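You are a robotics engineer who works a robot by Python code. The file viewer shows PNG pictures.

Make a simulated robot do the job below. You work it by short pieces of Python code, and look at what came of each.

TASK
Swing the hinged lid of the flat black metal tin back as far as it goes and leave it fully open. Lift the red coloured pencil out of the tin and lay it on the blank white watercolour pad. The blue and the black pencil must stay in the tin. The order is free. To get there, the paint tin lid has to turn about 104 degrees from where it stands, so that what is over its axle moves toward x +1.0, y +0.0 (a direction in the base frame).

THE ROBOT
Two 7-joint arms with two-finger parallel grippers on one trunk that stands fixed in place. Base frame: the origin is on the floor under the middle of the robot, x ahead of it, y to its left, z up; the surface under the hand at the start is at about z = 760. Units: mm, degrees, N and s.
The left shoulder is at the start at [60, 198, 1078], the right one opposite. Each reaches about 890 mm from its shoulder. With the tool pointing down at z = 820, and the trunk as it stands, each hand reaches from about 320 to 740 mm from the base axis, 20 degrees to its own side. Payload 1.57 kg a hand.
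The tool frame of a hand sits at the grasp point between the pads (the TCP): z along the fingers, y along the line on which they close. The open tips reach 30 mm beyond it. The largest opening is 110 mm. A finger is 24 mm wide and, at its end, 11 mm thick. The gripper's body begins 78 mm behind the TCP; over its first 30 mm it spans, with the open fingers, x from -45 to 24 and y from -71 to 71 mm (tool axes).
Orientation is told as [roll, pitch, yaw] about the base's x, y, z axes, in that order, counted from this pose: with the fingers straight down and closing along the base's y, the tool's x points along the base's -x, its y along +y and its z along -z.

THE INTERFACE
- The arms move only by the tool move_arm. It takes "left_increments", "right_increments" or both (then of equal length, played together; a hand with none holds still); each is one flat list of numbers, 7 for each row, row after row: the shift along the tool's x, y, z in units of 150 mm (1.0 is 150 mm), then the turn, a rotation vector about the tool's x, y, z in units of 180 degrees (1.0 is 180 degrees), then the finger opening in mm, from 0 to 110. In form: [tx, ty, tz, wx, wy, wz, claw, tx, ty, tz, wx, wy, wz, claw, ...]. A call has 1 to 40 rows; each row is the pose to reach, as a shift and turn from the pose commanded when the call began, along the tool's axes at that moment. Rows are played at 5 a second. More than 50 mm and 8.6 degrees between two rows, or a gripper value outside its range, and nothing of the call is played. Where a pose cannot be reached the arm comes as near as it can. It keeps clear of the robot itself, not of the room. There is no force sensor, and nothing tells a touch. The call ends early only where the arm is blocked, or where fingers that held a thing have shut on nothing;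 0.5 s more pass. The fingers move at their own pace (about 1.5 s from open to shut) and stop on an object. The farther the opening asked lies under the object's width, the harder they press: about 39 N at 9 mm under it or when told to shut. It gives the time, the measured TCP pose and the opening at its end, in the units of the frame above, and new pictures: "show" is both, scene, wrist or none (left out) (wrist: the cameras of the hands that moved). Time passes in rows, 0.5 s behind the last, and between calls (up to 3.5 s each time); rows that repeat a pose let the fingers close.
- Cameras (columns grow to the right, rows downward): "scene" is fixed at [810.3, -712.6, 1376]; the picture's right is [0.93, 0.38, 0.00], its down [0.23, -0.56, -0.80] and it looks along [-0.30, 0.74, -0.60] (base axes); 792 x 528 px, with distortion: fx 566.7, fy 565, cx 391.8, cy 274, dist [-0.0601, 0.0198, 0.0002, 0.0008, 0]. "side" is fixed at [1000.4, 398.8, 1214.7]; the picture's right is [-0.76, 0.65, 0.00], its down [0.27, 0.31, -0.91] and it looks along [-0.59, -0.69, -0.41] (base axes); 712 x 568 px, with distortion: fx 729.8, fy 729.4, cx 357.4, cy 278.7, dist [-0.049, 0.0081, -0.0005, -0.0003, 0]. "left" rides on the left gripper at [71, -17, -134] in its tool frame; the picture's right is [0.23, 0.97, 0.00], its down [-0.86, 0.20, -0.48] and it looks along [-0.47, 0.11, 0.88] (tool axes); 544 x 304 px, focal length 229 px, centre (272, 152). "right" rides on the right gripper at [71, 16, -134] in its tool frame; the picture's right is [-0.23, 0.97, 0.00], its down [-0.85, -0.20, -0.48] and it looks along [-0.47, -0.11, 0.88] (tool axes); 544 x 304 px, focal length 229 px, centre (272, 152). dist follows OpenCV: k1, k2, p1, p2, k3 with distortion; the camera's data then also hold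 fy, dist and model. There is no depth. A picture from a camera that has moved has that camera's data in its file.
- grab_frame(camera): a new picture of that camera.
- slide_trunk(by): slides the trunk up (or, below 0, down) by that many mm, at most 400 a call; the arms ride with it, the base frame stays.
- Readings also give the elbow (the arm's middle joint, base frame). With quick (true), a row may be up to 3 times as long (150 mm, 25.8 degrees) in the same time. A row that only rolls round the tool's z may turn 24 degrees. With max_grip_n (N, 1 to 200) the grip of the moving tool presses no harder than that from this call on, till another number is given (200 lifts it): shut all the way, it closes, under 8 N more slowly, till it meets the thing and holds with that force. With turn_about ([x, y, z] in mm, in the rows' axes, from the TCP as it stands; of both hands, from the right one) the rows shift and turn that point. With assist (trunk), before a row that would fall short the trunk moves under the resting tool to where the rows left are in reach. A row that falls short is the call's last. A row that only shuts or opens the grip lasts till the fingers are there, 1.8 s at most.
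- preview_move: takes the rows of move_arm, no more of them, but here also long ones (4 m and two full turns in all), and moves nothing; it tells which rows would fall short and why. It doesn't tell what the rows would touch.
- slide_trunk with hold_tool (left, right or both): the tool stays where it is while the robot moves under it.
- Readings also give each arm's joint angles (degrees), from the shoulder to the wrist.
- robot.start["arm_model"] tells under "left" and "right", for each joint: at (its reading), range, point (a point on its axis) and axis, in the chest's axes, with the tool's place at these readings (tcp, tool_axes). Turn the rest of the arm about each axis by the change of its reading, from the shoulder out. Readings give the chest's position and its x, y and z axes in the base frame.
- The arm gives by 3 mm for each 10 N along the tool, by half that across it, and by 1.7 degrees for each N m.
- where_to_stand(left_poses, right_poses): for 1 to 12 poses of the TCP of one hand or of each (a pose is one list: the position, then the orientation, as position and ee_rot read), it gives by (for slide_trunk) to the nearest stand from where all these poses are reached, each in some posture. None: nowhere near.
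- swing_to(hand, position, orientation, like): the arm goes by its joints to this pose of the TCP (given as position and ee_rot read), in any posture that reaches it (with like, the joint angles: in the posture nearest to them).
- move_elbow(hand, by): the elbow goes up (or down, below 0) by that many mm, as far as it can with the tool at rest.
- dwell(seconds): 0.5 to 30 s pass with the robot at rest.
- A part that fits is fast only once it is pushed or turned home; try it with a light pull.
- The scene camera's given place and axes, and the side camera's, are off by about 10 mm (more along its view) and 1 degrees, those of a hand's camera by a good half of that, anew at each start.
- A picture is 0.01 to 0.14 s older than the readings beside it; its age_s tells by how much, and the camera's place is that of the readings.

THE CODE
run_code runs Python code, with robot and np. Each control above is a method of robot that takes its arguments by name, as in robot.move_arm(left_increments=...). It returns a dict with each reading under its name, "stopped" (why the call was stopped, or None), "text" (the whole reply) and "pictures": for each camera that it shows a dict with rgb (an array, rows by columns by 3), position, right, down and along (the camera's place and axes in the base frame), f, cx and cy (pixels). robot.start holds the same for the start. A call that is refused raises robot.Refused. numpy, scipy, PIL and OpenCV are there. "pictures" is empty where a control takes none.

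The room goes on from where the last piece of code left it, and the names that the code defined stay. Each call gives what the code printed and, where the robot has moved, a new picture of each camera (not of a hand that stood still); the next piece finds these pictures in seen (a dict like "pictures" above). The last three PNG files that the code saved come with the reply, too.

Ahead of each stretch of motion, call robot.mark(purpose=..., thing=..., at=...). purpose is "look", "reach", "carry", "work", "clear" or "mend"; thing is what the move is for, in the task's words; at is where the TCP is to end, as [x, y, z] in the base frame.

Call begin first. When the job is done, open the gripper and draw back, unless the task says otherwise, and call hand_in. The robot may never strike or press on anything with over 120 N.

Request:
begin()

```text
The code runs in /workdir/runs/start0.
time: 0.0
left_position: [456.2, 71.8, 1106.2]
left_ee_rot: [0.0, 0.1, 0.0]
left_gripper_width: 109.8
left_joint angles: [-61.8, 20.0, -41.9, 92.6, -5.6, 79.5, 22.2]
left_elbow: [144.9, 196.2, 1377.2]
right_position: [406.6, -324.0, 1030.8]
right_ee_rot: [0.0, 0.1, 0.1]
right_gripper_width: 110.0
right_joint angles: [10.4, -2.7, 2.2, 112.8, -21.3, 68.4, -0.6]
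right_elbow: [81.6, -309.0, 1367.4]
trunk travel left (down, up): [-526.0, 64.0]
chest position: [2.0, -1.1, 1076.2]
chest axes: [[1.0, 0.0, -0.0012], [0.0, 1.0, 0.0006], [0.0012, -0.0006, 1.0]]
at 0 s; pictures: scene, right, left, side
```

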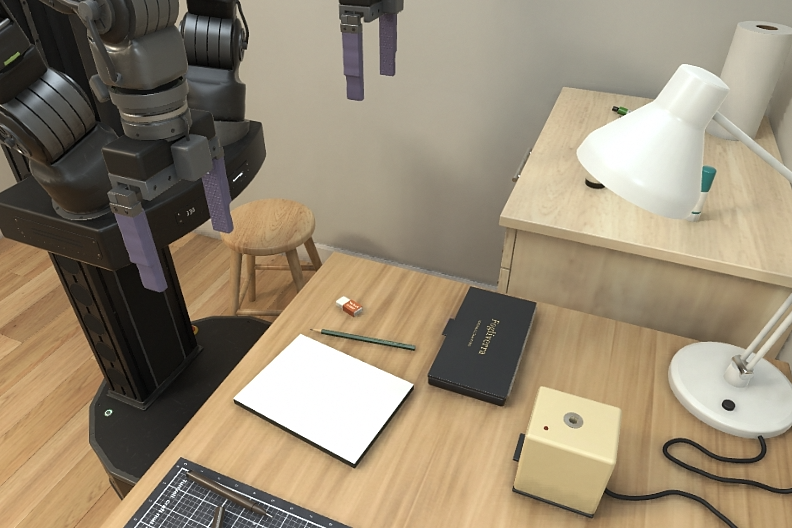

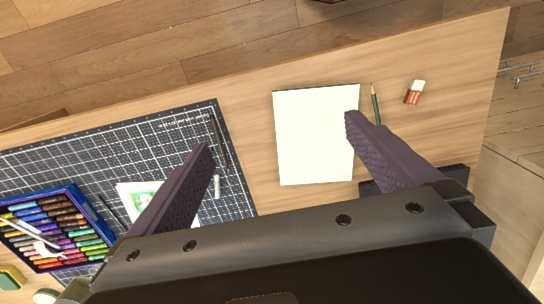

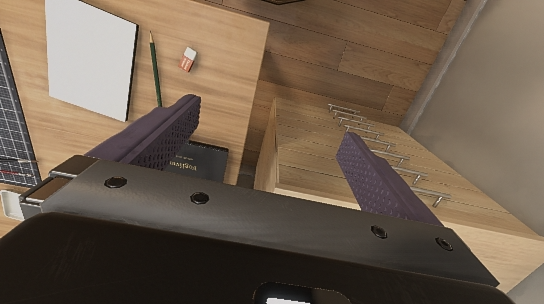

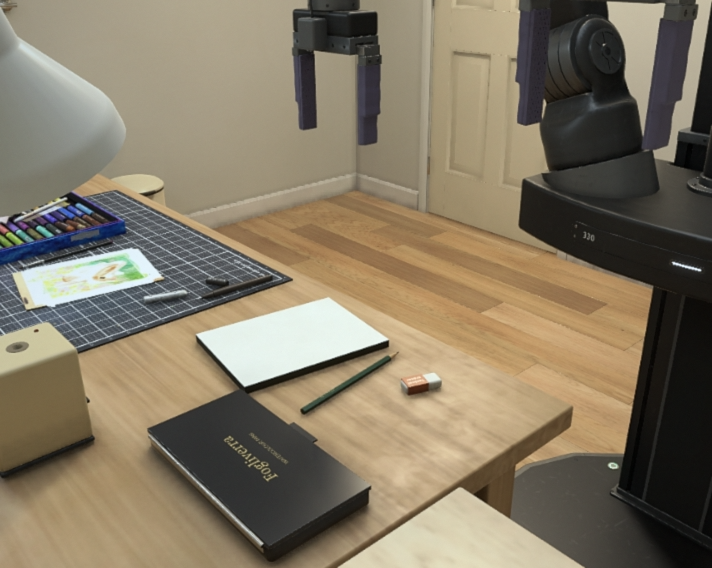

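```python
import cv2, json
from PIL import Image
S=robot.start
print(S.keys())
for k,v in S['pictures'].items():
    print(k,{a:(b if a!='rgb' else b.shape) for a,b in v.items()})
print(S['arm_model'])
def crop(p,box,s,name):
    im=Image.fromarray(p['rgb']).crop(box); im=im.resize((im.width*s,im.height*s),Image.BICUBIC); im.save(name)
crop(S['pictures']['scene'],(400,265,560,425),6,'a.png')
crop(S['pictures']['side'],(130,370,390,568),4,'b.png')
```

```text
dict_keys(['stopped', 'text', 'time', 'left_position', 'left_ee_rot', 'left_gripper_width', 'left_joint angles', 'left_elbow', 'right_position', 'right_ee_rot', 'right_gripper_width', 'right_joint angles', 'right_elbow', 'trunk travel left (down, up)', 'chest position', 'chest axes', 'pictures', 'arm_model'])
scene {'position': array([ 810.3, -712.6, 1376. ]), 'right': array([0.9264, 0.3765, 0.    ]), 'down': array([ 0.2278, -0.5605, -0.7962]), 'along': array([-0.2998,  0.7376, -0.605 ]), 'f': 566.7, 'cx': 391.8, 'cy': 274.0, 'fy': 565.0, 'dist': array([-0.0601,  0.0198,  0.0002,  0.0008,  0.    ]), 'model': 'radial', 'age_s': 0.057, 'rgb': (528, 792, 3)}
right {'position': array([ 334.1, -306.3, 1165. ]), 'right': array([ 2.270e-01,  9.739e-01, -3.000e-04]), 'down': array([ 0.8562, -0.1994,  0.4767]), 'along': array([ 0.4642, -0.1085, -0.8791]), 'f': 229.2, 'cx': 272.0, 'cy': 152.0, 'age_s': 0.042, 'rgb': (304, 544, 3)}
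left {'position': array([ 385.1,   54.1, 1240.5]), 'right': array([-2.275e-01,  9.738e-01,  5.000e-04]), 'down': array([0.8551, 0.1996, 0.4786]), 'along': array([ 0.4659,  0.1093, -0.8781]), 'f': 229.2, 'cx': 272.0, 'cy': 152.0, 'age_s': 0.033, 'rgb': (304, 544, 3)}
side {'position': array([1000.4,  398.8, 1214.7]), 'right': array([-0.7581,  0.6521,  0.    ]), 'down': array([ 0.2699,  0.3139, -0.9103]), 'along': array([-0.5936, -0.6901, -0.414 ]), 'f': 729.8, 'cx': 357.4, 'cy': 278.7, 'fy': 729.4, 'dist': array([-0.049 ,  0.0081, -0.0005, -0.0003,  0.    ]), 'model': 'radial', 'age_s': 0.048, 'rgb': (568, 712, 3)}
{'left': {'at': [-61.84, 20.05, -41.9, 92.64, -5.56, 79.49, 22.23], 'range': [[-129.0, 129.0], [-84.0, 118.0], [-147.0, 147.0], [2.0, 147.0], [-164.0, 164.0], [-81.0, 81.0], [-172.0, 172.0]], 'point': [[58.9, 144.0, -150.3], [58.7, 199.1, 0.2], [73.6, 202.7, 91.3], [141.3, 197.7, 299.1], [246.3, 158.6, 315.1], [453.7, 73.9, 274.0], [453.8, 73.8, 204.0]], 'axis': [[-0.0011, 0.3435, 0.9392], [0.8819, 0.4432, -0.161], [-0.1606, -0.0388, -0.9863], [0.3602, 0.928, -0.0952], [-0.9106, 0.372, 0.1802], [0.3782, 0.9257, 0.0001], [-0.002, 0.0007, 1.0]], 'slides': [False, False, False, False, False, False, False], 'tcp': [454.2, 73.7, 31.0], 'tool_axes': [[-1.0, -0.0001, -0.002], [-0.0001, 1.0, -0.0007], [0.002, -0.0007, -1.0]]}, 'right': {'at': [10.44, -2.71, 2.25, 112.75, -21.29, 68.4, -0.55], 'range': [[-129.0, 129.0], [-84.0, 118.0], [-147.0, 147.0], [2.0, 147.0], [-164.0, 164.0], [-81.0, 81.0], [-172.0, 172.0]], 'point': [[58.9, -142.9, -150.2], [58.7, -197.7, 0.4], [54.3, -228.6, 87.4], [79.7, -306.0, 290.3], [191.6, -320.2, 282.2], [403.5, -322.2, 198.6], [403.6, -322.3, 128.6]], 'axis': [[0.0011, 0.3423, -0.9396], [0.1808, 0.924, 0.3369], [-0.0476, -0.3339, 0.9414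], [0.1422, 0.9306, 0.3372], [0.9302, -0.0091, -0.367], [0.0096, 1.0, -0.0006], [0.0012, -0.0006, -1.0]], 'slides': [False, False, False, False, False, False, False], 'tcp': [403.8, -322.4, -44.4], 'tool_axes': [[-1.0, -0.0001, -0.0012], [-0.0001, 1.0, -0.0006], [0.0012, -0.0006, -1.0]]}}
at 0 s; pictures: a.png, b.png
```

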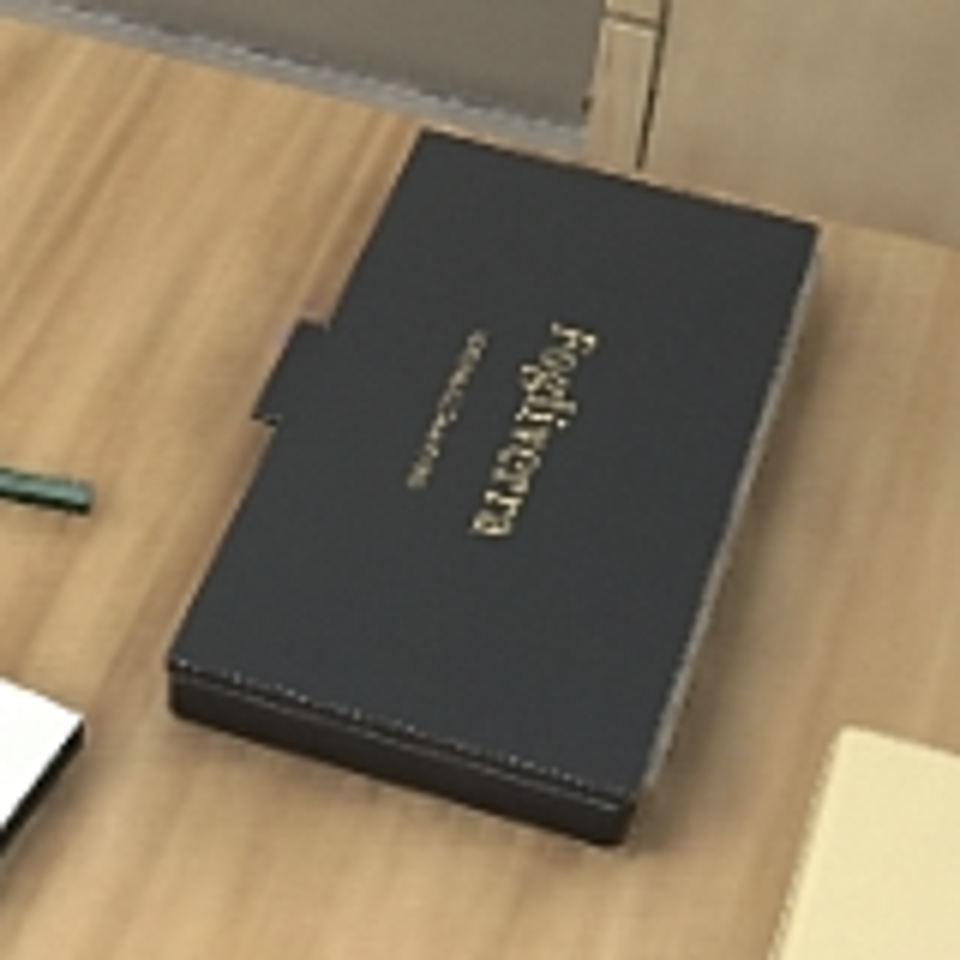

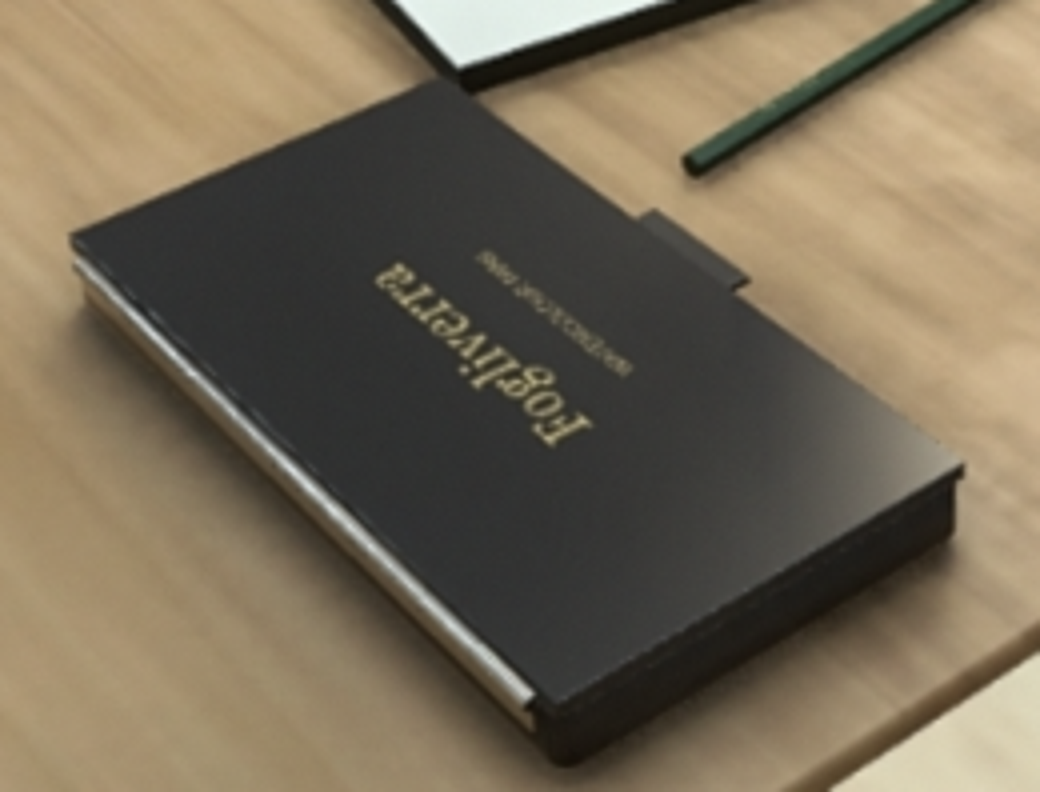

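```python
from scipy.spatial.transform import Rotation as Rot
np.set_printoptions(precision=1,suppress=True,linewidth=150)
def camR(p): return np.array([p['right'],p['down'],p['along']],float)
def Kd(p):
    return np.array([[p['f'],0,p['cx']],[0,p.get('fy',p['f']),p['cy']],[0,0,1.]]), np.array(p.get('dist',np.zeros(5)),float)
def ray(p,uv):
    K,d=Kd(p); n=cv2.undistortPoints(np.array([[uv]],float),K,d)[0,0]
    v=camR(p).T@np.array([n[0],n[1],1.]); return np.array(p['position'],float),v/np.linalg.norm(v)
def proj(p,X):
    K,d=Kd(p); X=np.atleast_2d(np.array(X,float)); Xc=(X-p['position'])@camR(p).T
    return cv2.projectPoints(Xc,np.zeros(3),np.zeros(3),K,d)[0][:,0]
def onz(p,uv,z):
    o,v=ray(p,uv); return o+v*(z-o[2])/v[2]
def tri(obs):
    A=np.zeros((3,3));b=np.zeros(3);rs=[ray(p,uv) for p,uv in obs]
    for o,v in rs:
        M=np.eye(3)-np.outer(v,v);A+=M;b+=M@o
    X=np.linalg.solve(A,b)
    return X,[round(float(np.linalg.norm(np.cross(X-o,v))),1) for o,v in rs]
P=S['pictures']
def a(u,v): return (400+u/6-.5,265+v/6-.5)
def b(u,v): return (130+u/4-.5,370+v/4-.5)
pts={'lid front left':(a(420,130),b(965,465)),'lid back left':(a(818,226),b(548,708)),'lid back right':(a(637,803),b(72,234)),'lid front right':(a(167,660),b(441,75)),
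'tab left':(a(299,321),b(752,279)),'tab right':(a(251,414),b(654,208)),
'pad1':((301.5,334),(388.5,340)),'pad2':((413.5,384.5),(244.5,387)),'pad3':((355,463),(196,334)),'pad4':((234,398),(328,297)),
'table corner':((334,251.5),(573,406))}
for k,(u,w) in pts.items(): print(k,*tri([(P['scene'],u),(P['side'],w)]))
crop(P['right'],(250,0,520,220),4,'a.png')
crop(P['left'],(0,0,300,200),4,'b.png')
crop(P['scene'],(90,0,430,300),3,'c.png')
```

```text
lid front left [655.7  22.  784.7] [4.9, 4.9]
lid back left [767.   23.  784.9] [4.8, 4.8]
lid back right [ 766.5 -188.8  781. ] [3.9, 3.9]
lid front right [ 656.  -190.1  782.4] [5.5, 5.5]
tab left [647.9 -64.4 782.2] [5.0, 5.0]
tab right [ 648.1 -103.4  782.5] [5.6, 5.6]
pad1 [ 447.4 -177.7  773.1] [6.5, 6.5]
pad2 [ 641.3 -205.   770.6] [5.6, 5.6]
pad3 [ 619.6 -351.3  769.5] [6.2, 6.2]
pad4 [ 425.4 -324.7  772.4] [7.6, 7.6]
table corner [386.3  50.9 764.5] [5.4, 5.4]
at 0 s; pictures: a.png, b.png, c.png
```

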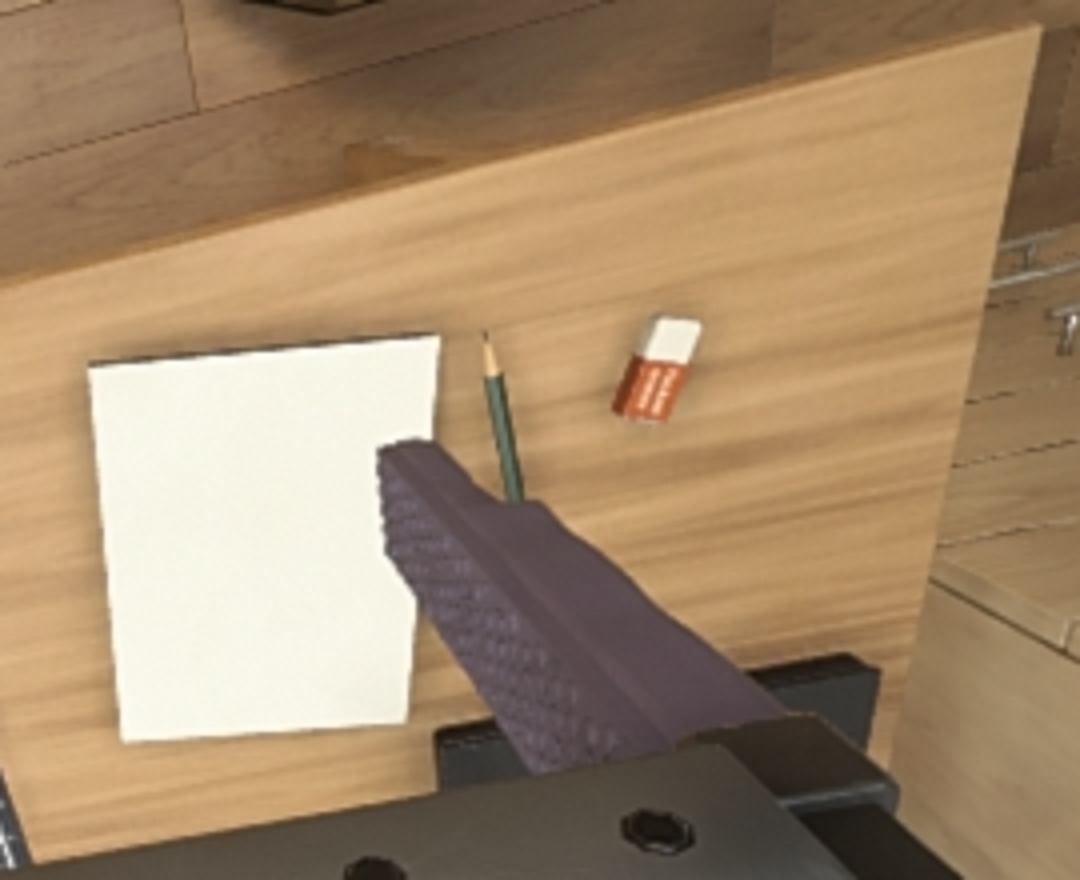

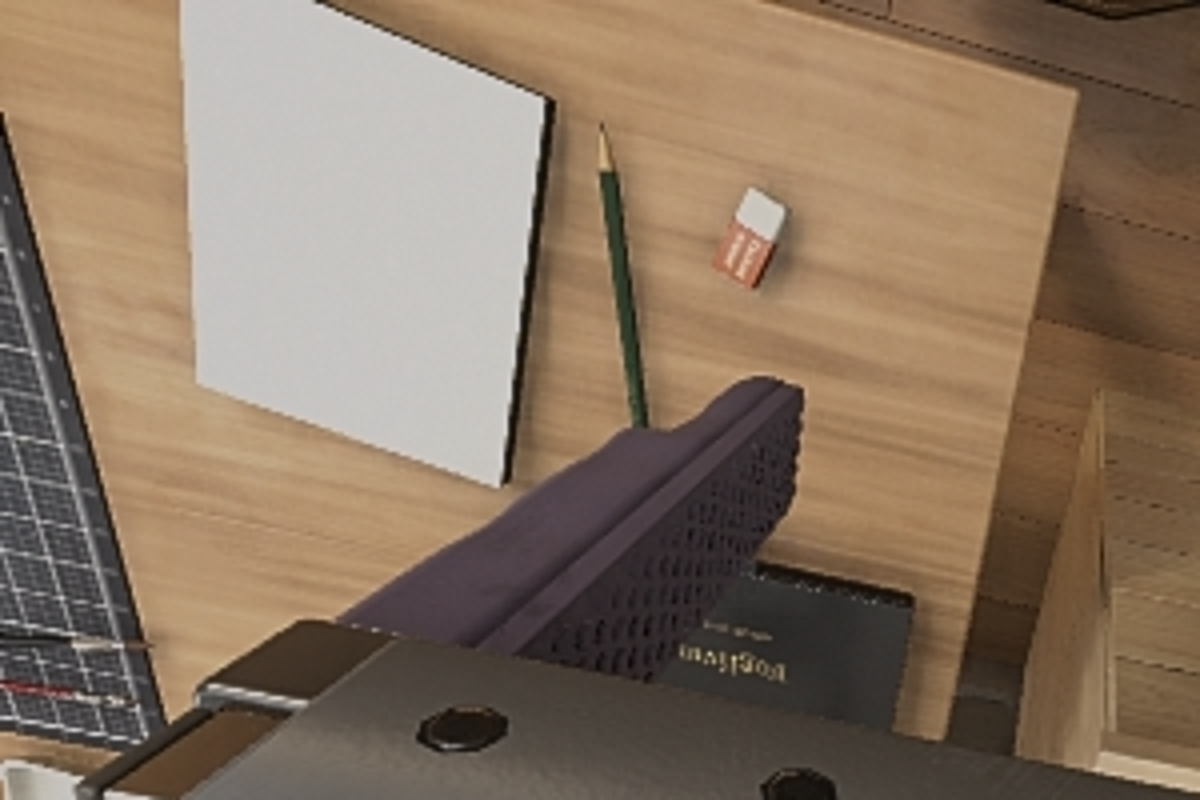

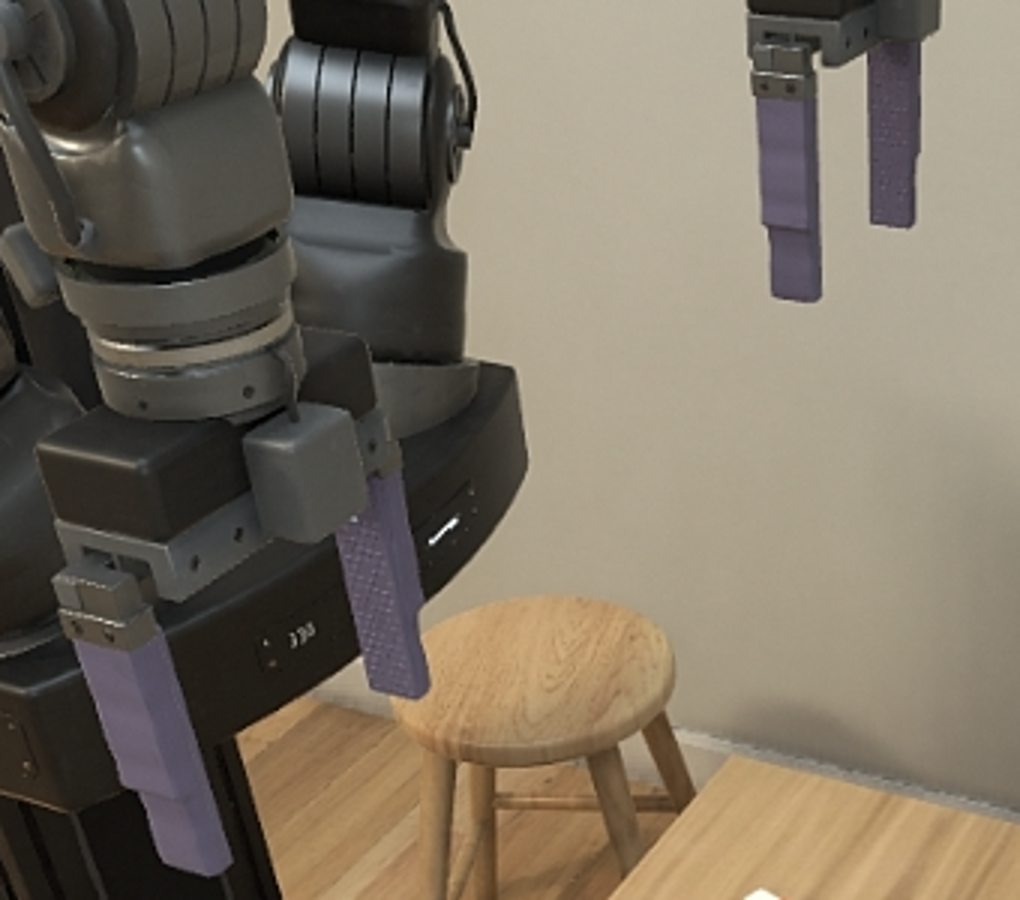

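```python
from PIL import ImageDraw
def avg(cam,n=8):
    fs=[robot.grab_frame(camera=cam)['pictures'][cam] for _ in range(n)]
    p=dict(fs[-1]); p['rgb']=np.mean([f['rgb'] for f in fs],0).round().astype(np.uint8); return p
P0={c:avg(c,6) for c in ['scene','side','left','right']}
def zoom(p,box,s,marks=[],gamma=1.0,grid=10):
    r=(255*(p['rgb']/255.)**gamma).astype(np.uint8)
    im=Image.fromarray(r).crop(box); im=im.resize((im.width*s,im.height*s),Image.BICUBIC)
    d=ImageDraw.Draw(im)
    if grid:
        for u in range((box[0]//grid+1)*grid,box[2],grid):
            x=(u-box[0]+.5)*s; d.line([x,0,x,8],fill='yellow'); d.text((x+2,8),str(u),fill='yellow')
        for v in range((box[1]//grid+1)*grid,box[3],grid):
            y=(v-box[1]+.5)*s; d.line([0,y,8,y],fill='yellow'); d.text((10,y-4),str(v),fill='yellow')
    for u,v in marks:
        x=(u-box[0]+.5)*s;y=(v-box[1]+.5)*s; d.ellipse([x-2,y-2,x+2,y+2],fill='red')
    return im
def tile(ims,cols,name):
    w=max(i.width for i in ims);h=max(i.height for i in ims);rows=(len(ims)+cols-1)//cols
    T=Image.new('RGB',(w*cols,h*rows))
    for k,i in enumerate(ims):T.paste(i,((k%cols)*w,(k//cols)*h))
    T.save(name)
R0=np.diag([-1.,1,-1])
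def toolR(rpy): return Rot.from_euler('xyz',rpy,degrees=True).as_matrix()@R0
def tips(pos,rpy,w):
    R=toolR(rpy); return np.array([np.array(pos)+R@np.array([x,s*(w/2+t),30]) for s in(-1,1) for t in (0,11) for x in (-12,12)])
tr=tips(S['right_position'],S['right_ee_rot'],110);tl=tips(S['left_position'],S['left_ee_rot'],109.8)
ims=[]
for c in ['scene','side']:
    for t in (tr[:4],tr[4:],tl[:4],tl[4:]):
        m=proj(P0[c],t);ce=m.mean(0).astype(int);print(c,m.ravel(),ce-25)
        ims.append(zoom(P0[c],(ce[0]-25,ce[1]-25,ce[0]+25,ce[1]+25),8,m,gamma=.7))
tile(ims,4,'a.png')
print(robot.grab_frame(camera='side')['text'])
```

```text
scene [166.5 295.4 148.6 290.  159.5 301.6 141.5 296. ] [129 270]
scene [227.4 241.3 210.9 237.1 232.8 236.5 216.4 232.5] [196 211]
scene [362.8 104.4 348.  102.3 359.7 107.  344.7 104.8] [328  79]
scene [391.2  81.6 377.5  79.8 393.8  79.6 380.2  77.8] [360  54]
side [307.8 123.9 321.9 121.3 302.8 122.5 316.9 120. ] [287  96]
side [362.  138.8 376.5 135.7 368.  140.4 382.5 137.3] [347 113]
side [533.5 122.  549.8 118.3 523.4 120.  539.7 116.3] [511  94]
side [648.7 146.  664.  141.2 661.8 148.8 677.  143.9] [637 119]
taken
at 0 s; pictures: a.png
```

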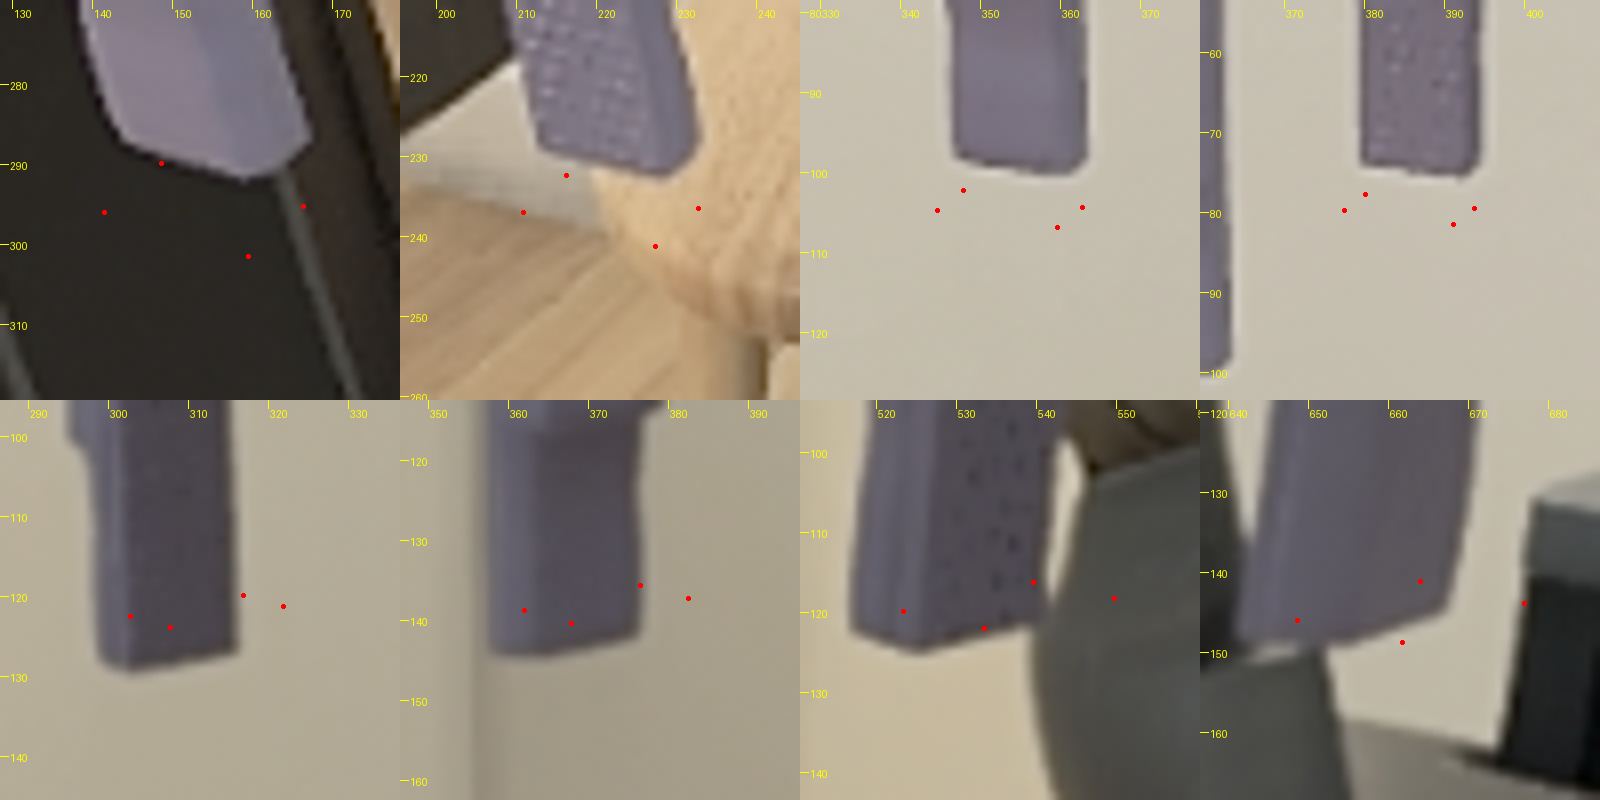

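```python
def r_(u,v): return (250+u/4-.5,v/4-.5)
def l_(u,v): return (u/4-.5,v/4-.5)
obs={k:{'scene':u,'side':w} for k,(u,w) in pts.items()}
obs['pad1'].update(right=r_(440,336),left=l_(547,98))
obs['pad2'].update(right=r_(406,722),left=l_(501,488))
obs['pad3'].update(right=r_(121,741),left=l_(197,382))
obs['pad4'].update(right=r_(89,367))
obs['table corner'].update(right=r_(1041,26),left=l_(1078,91))
obs['lid front left'].update(right=r_(880,670),left=l_(914,606))
obs['lid front right'].update(right=r_(437,746))
obs['pencil tip']=dict(scene=(310,329.5),side=(398.5,352.5),right=r_(484,331),left=l_(602,121))
for c,n in (('scene','a.png'),('side','b.png')):
    ims=[]
    for k,o in obs.items():
        u,v=np.round(o[c]).astype(int); ims.append(zoom(P0[c],(u-15,v-15,u+15,v+15),12,[o[c]],gamma=.7,grid=5))
    tile(ims,4,n)
ims=[]
for c in('right','left'):
    for k,o in obs.items():
        if c in o:
            u,v=np.round(o[c]).astype(int); ims.append(zoom(P0[c],(u-15,v-15,u+15,v+15),12,[o[c]],gamma=.7,grid=5))
tile(ims,4,'c.png')
for k,o in obs.items(): print(k,{c:np.round(v,1).tolist() for c,v in o.items()})
```

```text
lid front left {'scene': [469.5, 286.2], 'side': [370.8, 485.8], 'right': [469.5, 167.0], 'left': [228.0, 151.0]}
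lid back left {'scene': [535.8, 302.2], 'side': [266.5, 546.5]}
lid back right {'scene': [505.7, 398.3], 'side': [147.5, 428.0]}
lid front right {'scene': [427.3, 374.5], 'side': [239.8, 388.2], 'right': [358.8, 186.0]}
tab left {'scene': [449.3, 318.0], 'side': [317.5, 439.2]}
tab right {'scene': [441.3, 333.5], 'side': [293.0, 421.5]}
pad1 {'scene': [301.5, 334.0], 'side': [388.5, 340.0], 'right': [359.5, 83.5], 'left': [136.2, 24.0]}
pad2 {'scene': [413.5, 384.5], 'side': [244.5, 387.0], 'right': [351.0, 180.0], 'left': [124.8, 121.5]}
pad3 {'scene': [355, 463], 'side': [196, 334], 'right': [279.8, 184.8], 'left': [48.8, 95.0]}
pad4 {'scene': [234, 398], 'side': [328, 297], 'right': [271.8, 91.2]}
table corner {'scene': [334.0, 251.5], 'side': [573, 406], 'right': [509.8, 6.0], 'left': [269.0, 22.2]}
pencil tip {'scene': [310.0, 329.5], 'side': [398.5, 352.5], 'right': [370.5, 82.2], 'left': [150.0, 29.8]}
at 0 s; pictures: a.png, b.png, c.png
```

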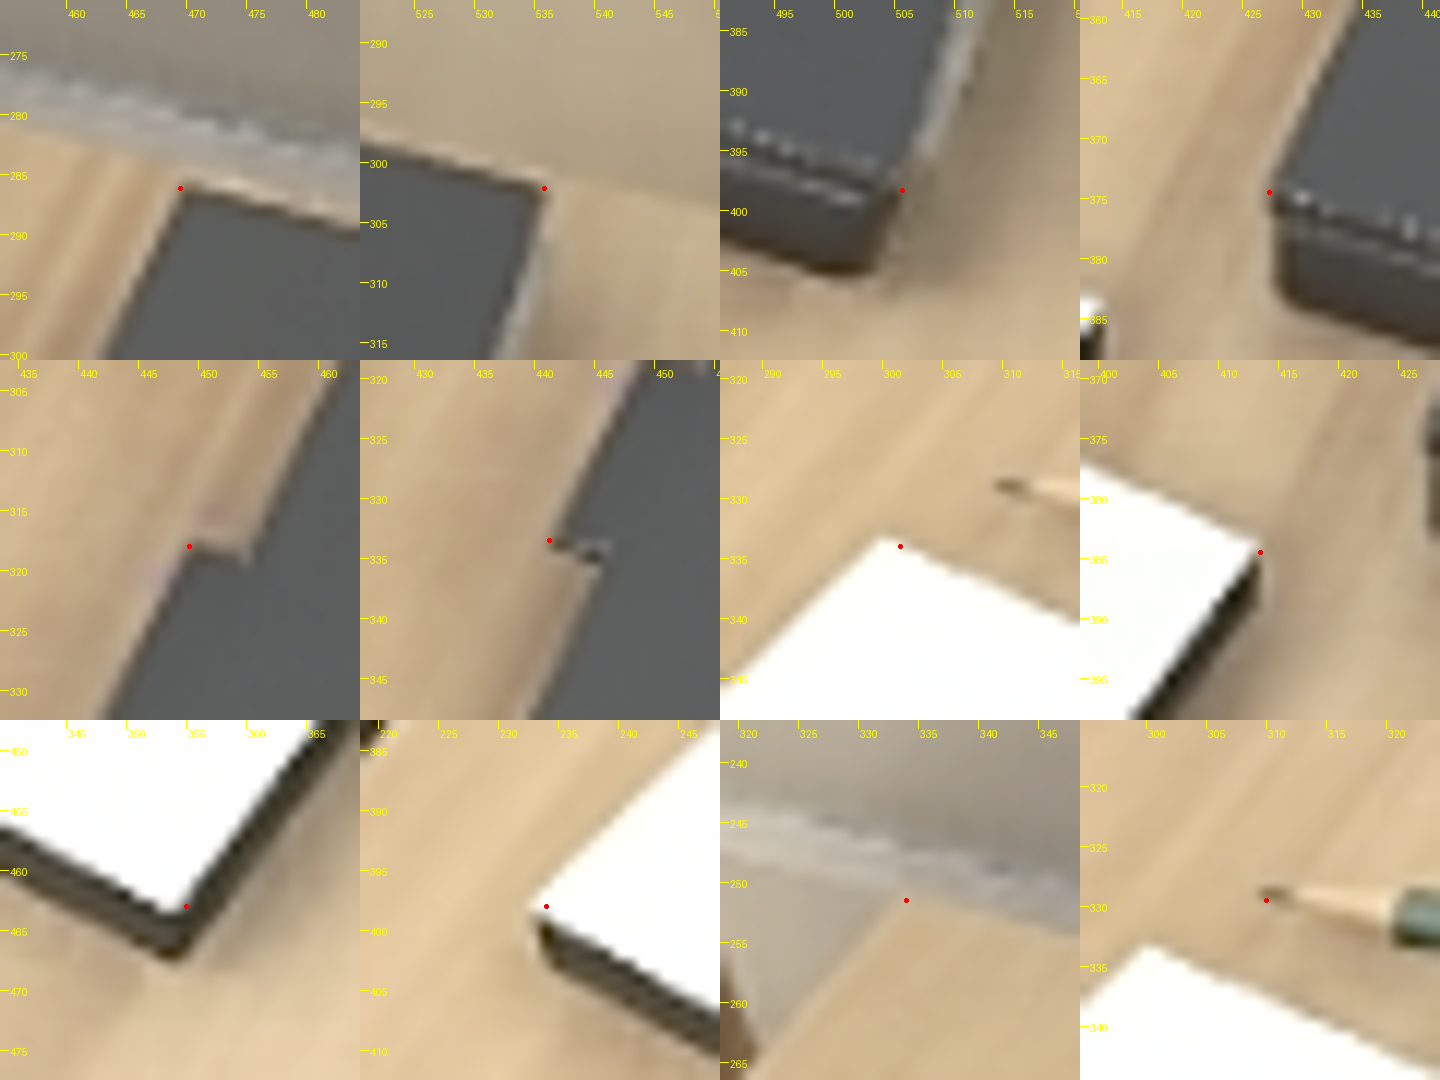

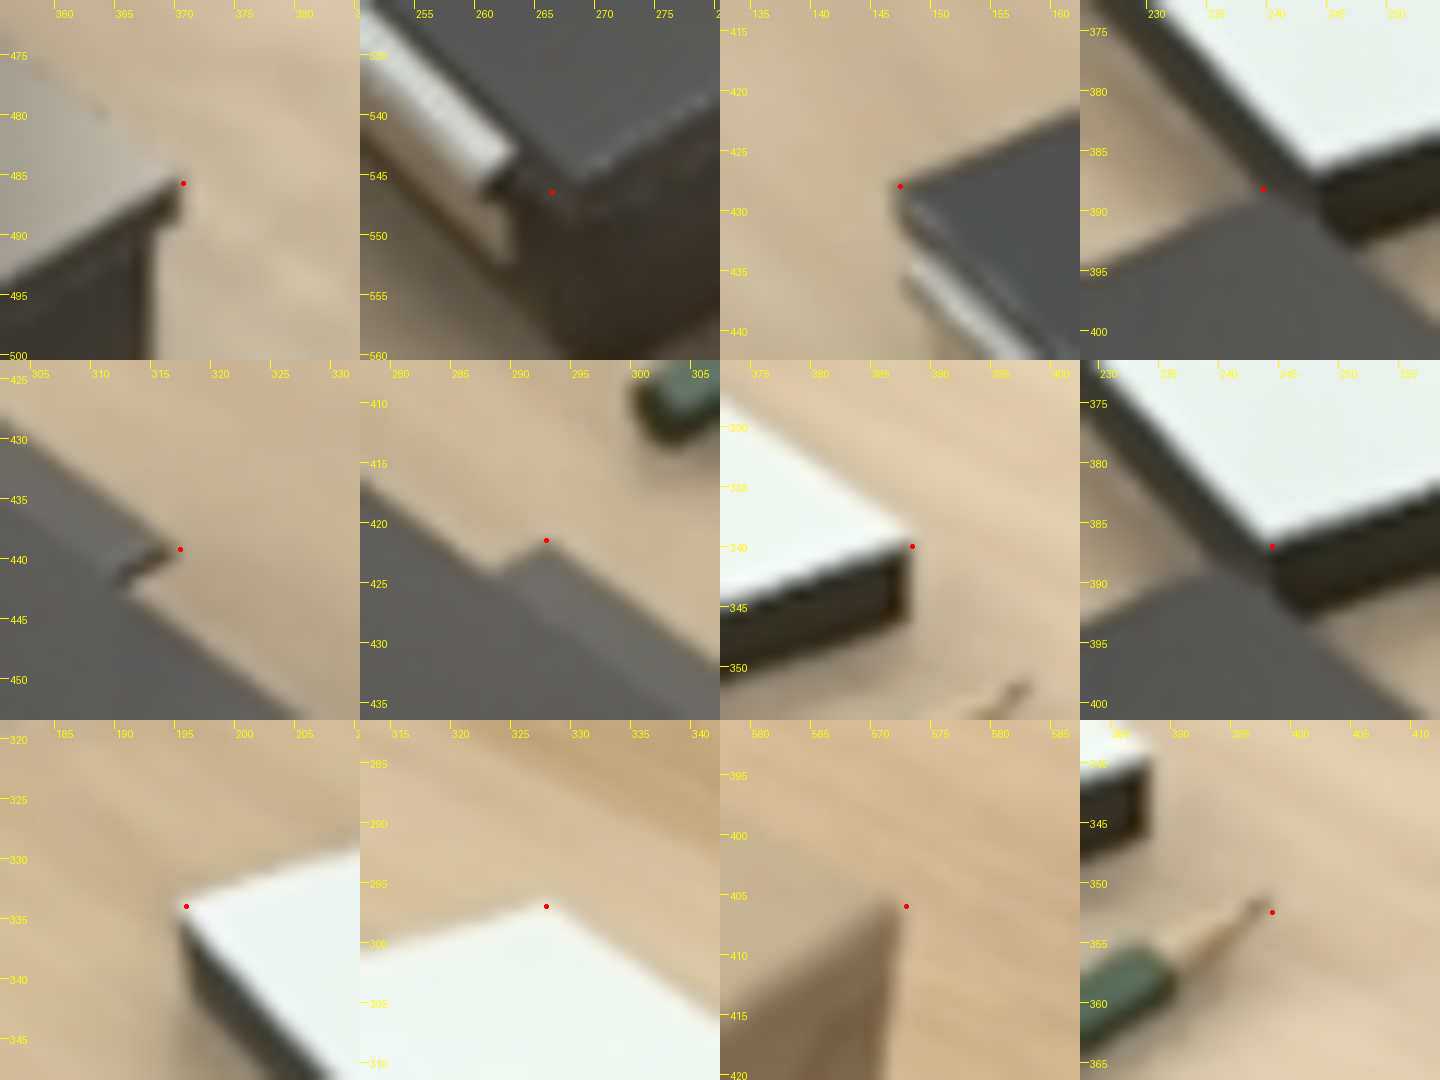

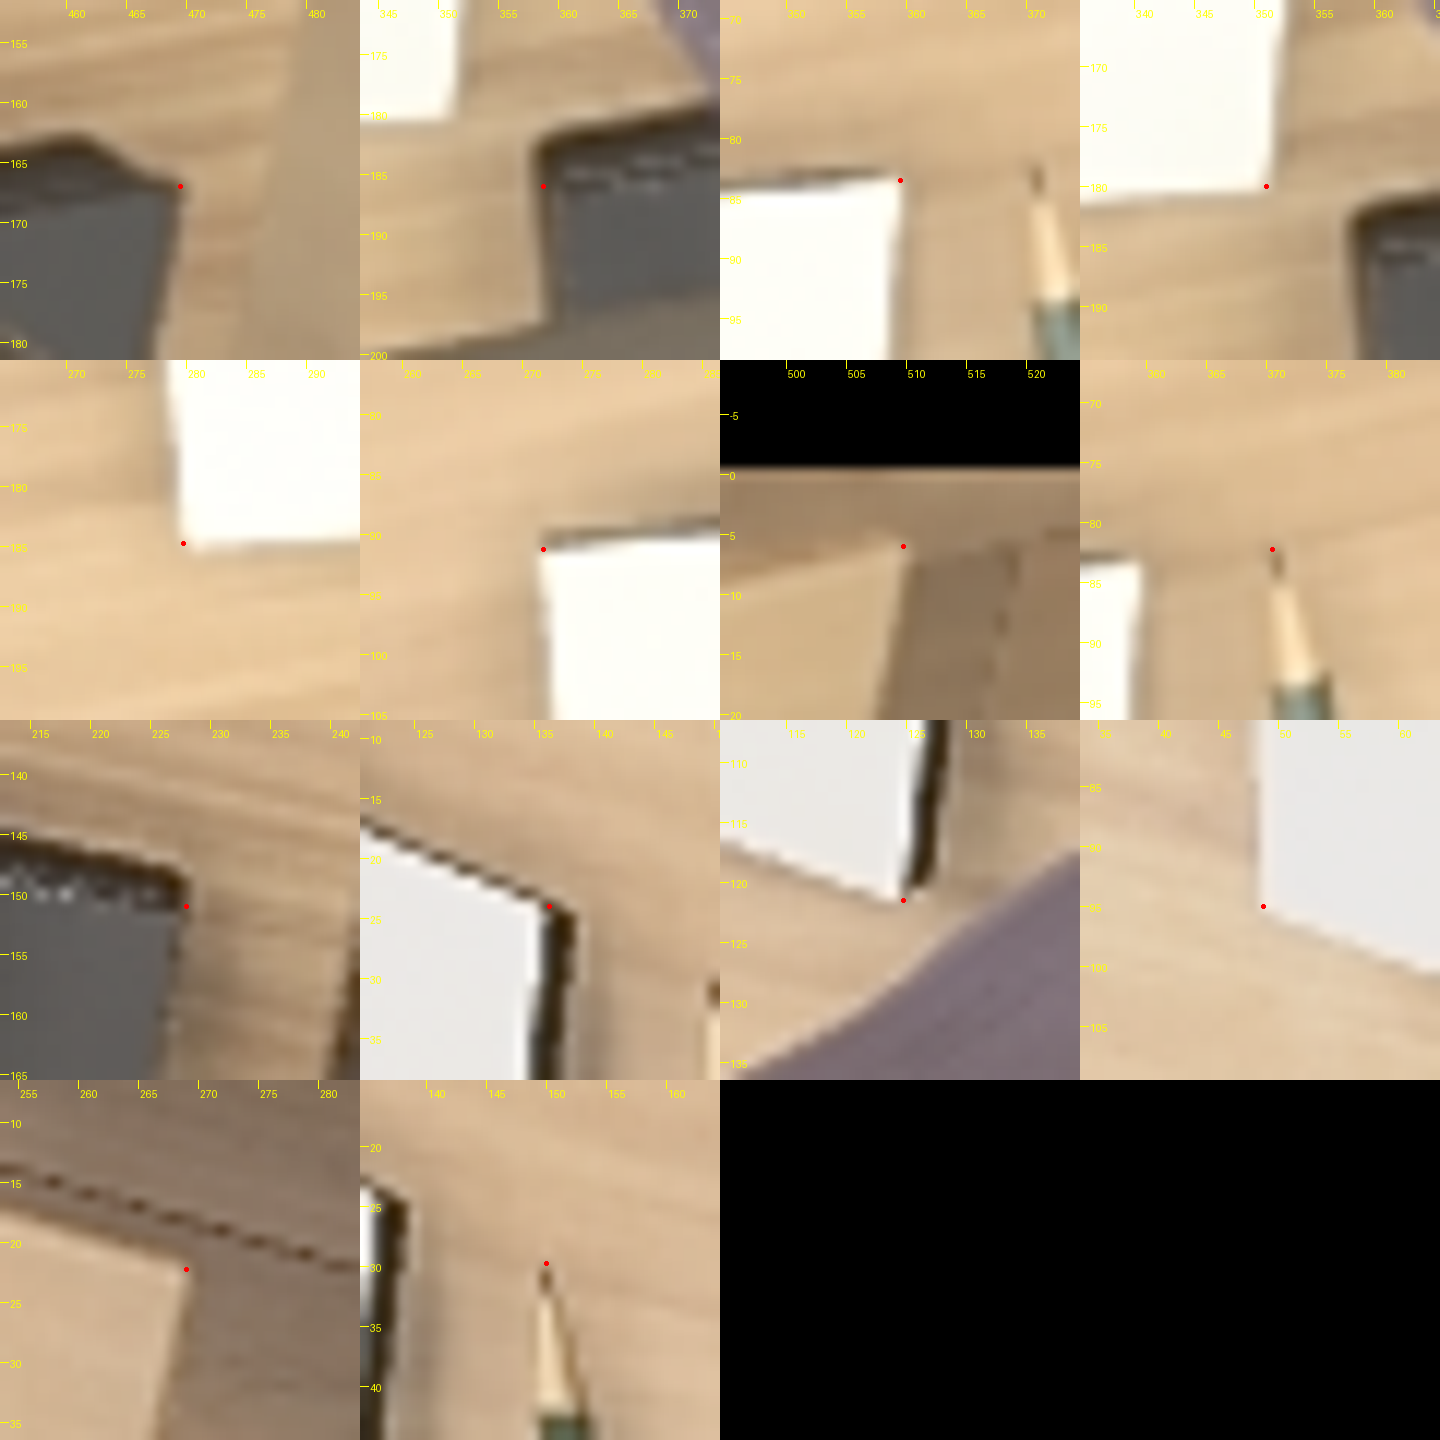

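```python
from scipy.optimize import least_squares
obs['lid front left'].update(scene=(469.8,285.6),side=(370.8,485.2),right=(469.8,167.5))
obs['lid back left'].update(scene=(536.2,302.0),side=(268.3,545.8))
obs['lid back right'].update(scene=(505.6,397.7),side=(146.8,427.6))
obs['lid front right'].update(scene=(427.3,374.2),side=(240.2,388.3),right=(358.8,186.5))
obs['tab left'].update(scene=(449.6,317.5),side=(317.3,438.3))
obs['tab right'].update(scene=(441.3,333.3),side=(293.2,421.5))
obs['pad1'].update(scene=(300,333.2),side=(388.4,339),left=(135.8,24))
obs['pad2'].update(scene=(413.2,384.2),side=(244.3,386.9))
obs['pad3'].update(scene=(354,463.6),side=(195.4,333.8))
obs['pad4'].update(scene=(232.9,398),side=(328.2,296.7))
obs['table corner'].update(scene=(333.7,250.8),side=(572.6,405.3))
obs['pencil tip'].update(scene=(309.5,329),side=(398.3,351.3))
fid=[]
for c,offs in (('scene',[(1.2,-8.9),(1.2,-8),(1.2,-6.5),(1.3,-5.7)]),('side',[(-4.8,5.7),(-5.2,4.8),(-7.9,3.1),(-8.6,1.4)])):
    for t,o in zip((tr[:4],tr[4:],tl[:4],tl[4:]),offs):
        fid.append((c,P0[c],t.mean(0),proj(P0[c],t.mean(0))[0]+o))
cams=['scene','side','right','left']
def corr(p,d):
    q=dict(p);R=camR(p); q['position']=np.array(p['position'])+R.T@d[:3]
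    R2=Rot.from_rotvec(np.radians(d[3:])).as_matrix()@R; q['right'],q['down'],q['along']=R2; return q
OBS=[(k,c,P0[c],uv) for k,o in obs.items() for c,uv in o.items()]
def bundle(verbose=True):
    names=list(dict.fromkeys(o[0] for o in OBS))
    X0=np.array([tri([(p,uv) for k,c,p,uv in OBS if k==n])[0] for n in names])
    def res(x,split=False):
        D=dict(zip(cams,x[:24].reshape(4,6)));X=dict(zip(names,x[24:].reshape(-1,3)))
        r1=[(proj(corr(p,D[c]),X[k])[0]-uv)/.5 for k,c,p,uv in OBS]
        r2=[(proj(corr(p,D[c]),Y)[0]-uv)/.7 for c,p,Y,uv in fid]
        r3=[D[c]/(np.array([6,6,10,.6,.6,.6])*(1 if c in('scene','side') else .55)) for c in cams]
        z=np.array([X['pad%d'%i][2] for i in(1,2,3,4)]);z2=np.array([X[k][2] for k in names if k.startswith('lid ')])
        r4=[(z-z.mean())/.3,(z2-z2.mean())/.4]
        if split:return D,X,r1,r2
        return np.concatenate(r1+r2+r3+r4)
    s=least_squares(res,np.r_[np.zeros(24),X0.ravel()])
    D,X,r1,r2=res(s.x,True);sd=np.sqrt(np.diag(np.linalg.inv(s.jac.T@s.jac)))[24:].reshape(-1,3)
    if verbose:
        for c in cams:print(c,np.round(D[c],2).tolist())
        for n,e in zip(names,sd):print(n,X[n],e)
        print('res',np.abs(r1).max()*.5,np.std(r1)*.5,np.array(r2).ravel()*.7)
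    return D,X
D,X=bundle()
ims=[]
for c,T in (('right',tr),('left',tl)):
    for t in (T[:4],T[4:]):
        m=proj(corr(P0[c],D[c]),t);ce=m.mean(0).astype(int);print(c,m.ravel())
        ims.append(zoom(P0[c],(ce[0]-30,ce[1]-30,ce[0]+30,ce[1]+30),10,m,gamma=.7))
tile(ims,2,'a.png')
```

```text
scene [-1.52, 4.96, -1.74, 0.31, -0.07, 0.29]
side [2.47, -0.39, -3.81, -0.31, -0.11, -0.77]
right [-2.41, -1.36, -5.13, -0.28, 0.2, -0.08]
left [-1.03, 3.2, 1.31, 0.09, -0.42, 0.54]
lid front left [654.6  17.2 781.5] [1.1 0.9 1. ]
lid back left [765.8  17.  781.5] [1.3 1.1 1.1]
lid back right [ 765.5 -197.8  781.6] [1.1 1.2 1.1]
lid front right [ 654.1 -197.8  781.3] [1. 1. 1.]
tab left [646.5 -70.6 780.3] [1.1 1.  1.1]
tab right [ 646.6 -109.9  779.9] [1.1 1.  1.1]
pad1 [ 443.1 -183.2  770.5] [1.  0.8 0.9]
pad2 [ 640.1 -212.2  770.5] [1.  0.9 1. ]
pad3 [ 618.  -360.5  770.5] [0.9 1.  1. ]
pad4 [ 421.6 -331.1  770.5] [1.  0.9 0.9]
table corner [382.6  48.1 758.5] [1.2 0.9 1. ]
pencil tip [ 447.1 -162.   763. ] [1.  0.8 1. ]
res 0.729532191028909 0.2114842889065795 [ 0.  -0.  -0.1  0.1  0.   0.  -0.1 -0.3 -0.3 -0.1 -0.1  0.   0.3  0.1 -0.2  0. ]
right [215.6 164.8 205.4 140.2 203.5 167.3 192.7 143. ]
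right [344.8 137.9 342.1 109.8 358.7 135.  356.8 106.6]
left [200.5 127.3 203.5  97.5 186.  124.2 188.1  93.8]
left [333.9 156.6 345.1 130.7 346.3 159.4 358.2 133.8]
at 0 s; pictures: a.png
```

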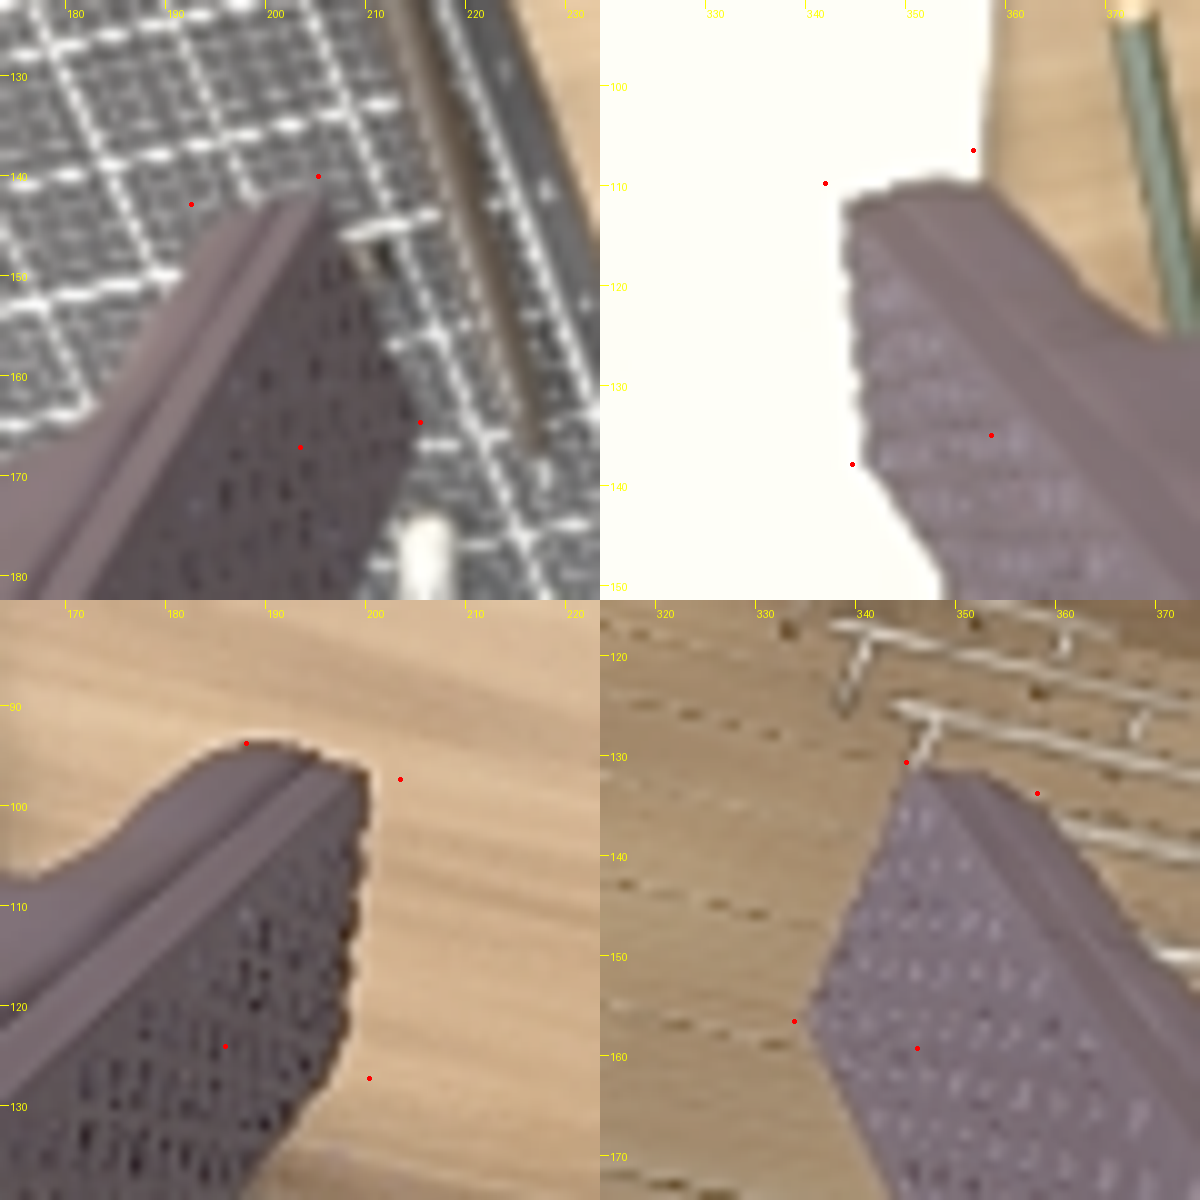

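```python
fid+= [('right',P0['right'],tr[1],np.array([206,141.3])),('right',P0['right'],tr[5],np.array([343.3,111.3])),
       ('left',P0['left'],tl[1],np.array([200.8,96])),('left',P0['left'],tl[5],np.array([345.3,131]))]
D,X=bundle()
def C(c,p=None): return corr(P0[c] if p is None else p,D[c])
sc,sd=C('scene'),C('side')
print('lamp rim',tri([(sc,(577,152)),(sd,(126,135))]))
print('lamp rim2',tri([(sc,(580,145)),(sd,(122,120))]))
print('green end',tri([(sc,(415,347.5)),(sd,(302.3,411))]))
print('cabinet corner',tri([(sc,(500,216)),(sd,(461,487))]))
print('eraser',tri([(sc,(349,303)),(sd,(421,379))]))
print('sharpener',tri([(sc,(573,420)),(sd,(16,347))]))
for x in (765,766,767,768,769):
    o,v=ray(sd,(262,544.5)); o2,v2=ray(sd,(149,435))
    o3,v3=ray(sc,(510.3,386))
    print(o+v*(x-o[0])/v[0],o2+v2*(x-o2[0])/v2[0])
print('hinge outer edge',onz(sc,(511.5,386),777),onz(sc,(534.2,311),777))
zoom(P0['side'],(235,505,305,568),14,gamma=.55,grid=5).save('a.png')
zoom(P0['scene'],(420,300,520,415),9,gamma=.55,grid=5).save('b.png')
```

```text
scene [-1.11, 5.0, -1.83, 0.32, -0.04, 0.26]
side [2.49, -0.32, -3.79, -0.31, -0.11, -0.76]
right [-3.39, -2.66, -4.68, -0.18, 0.1, -0.13]
left [0.73, 3.82, 3.97, -0.12, -0.19, 0.64]
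lid front left [654.3  17.1 781.2] [1.  0.8 0.9]
lid back left [765.7  16.9 781.2] [1.2 1.  1. ]
lid back right [ 765.5 -197.9  781.3] [1.1 1.1 1. ]
lid front right [ 653.9 -197.8  781. ] [0.9 0.9 0.9]
tab left [646.4 -70.7 780.1] [1.  0.9 1. ]
tab right [ 646.4 -110.   779.7] [1.  0.9 1. ]
pad1 [ 443.  -183.3  770.2] [0.8 0.7 0.8]
pad2 [ 640.  -212.3  770.2] [0.9 0.8 0.9]
pad3 [ 617.9 -360.6  770.3] [0.9 0.8 0.9]
pad4 [ 421.4 -331.2  770.2] [0.8 0.7 0.9]
table corner [382.4  48.  758.3] [0.9 0.8 1. ]
pencil tip [ 446.9 -162.   762.7] [0.8 0.7 0.9]
res 0.7444334468387979 0.23002491203426736 [ 0.1 -0.1 -0.1  0.1  0.  -0.  -0.1 -0.4 -0.3 -0.2 -0.1 -0.1  0.3  0.  -0.2  0.  -0.   0.1 -0.2 -0.3  0.4  0.5 -0.3 -0.5]
lamp rim (array([ 784.2, -100.7, 1099.2]), [1.0, 1.0])
lamp rim2 (array([ 785.3, -103. , 1109.4]), [0.2, 0.2])
green end (array([ 614.5, -137.9,  763.5]), [0.0, 0.0])
cabinet corner (array([668.3, 130.7, 857.3]), [0.9, 0.9])
eraser (array([481.1, -89.6, 770.5]), [0.1, 0.1])
sharpener (array([ 849.5, -280.6,  872. ]), [0.7, 0.7])
[765.    6.2 774.3] [ 765.  -196.   773.3]
[766.    7.8 776.1] [ 766.  -193.4  775.2]
[767.    9.5 778. ] [ 767.  -190.9  777.1]
[768.   11.2 779.9] [ 768.  -188.3  778.9]
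[769.   12.9 781.8] [ 769.  -185.8  780.8]
hinge outer edge [ 768.1 -170.4  777. ] [766.5  -1.2 777. ]
at 0 s; pictures: a.png, b.png
```

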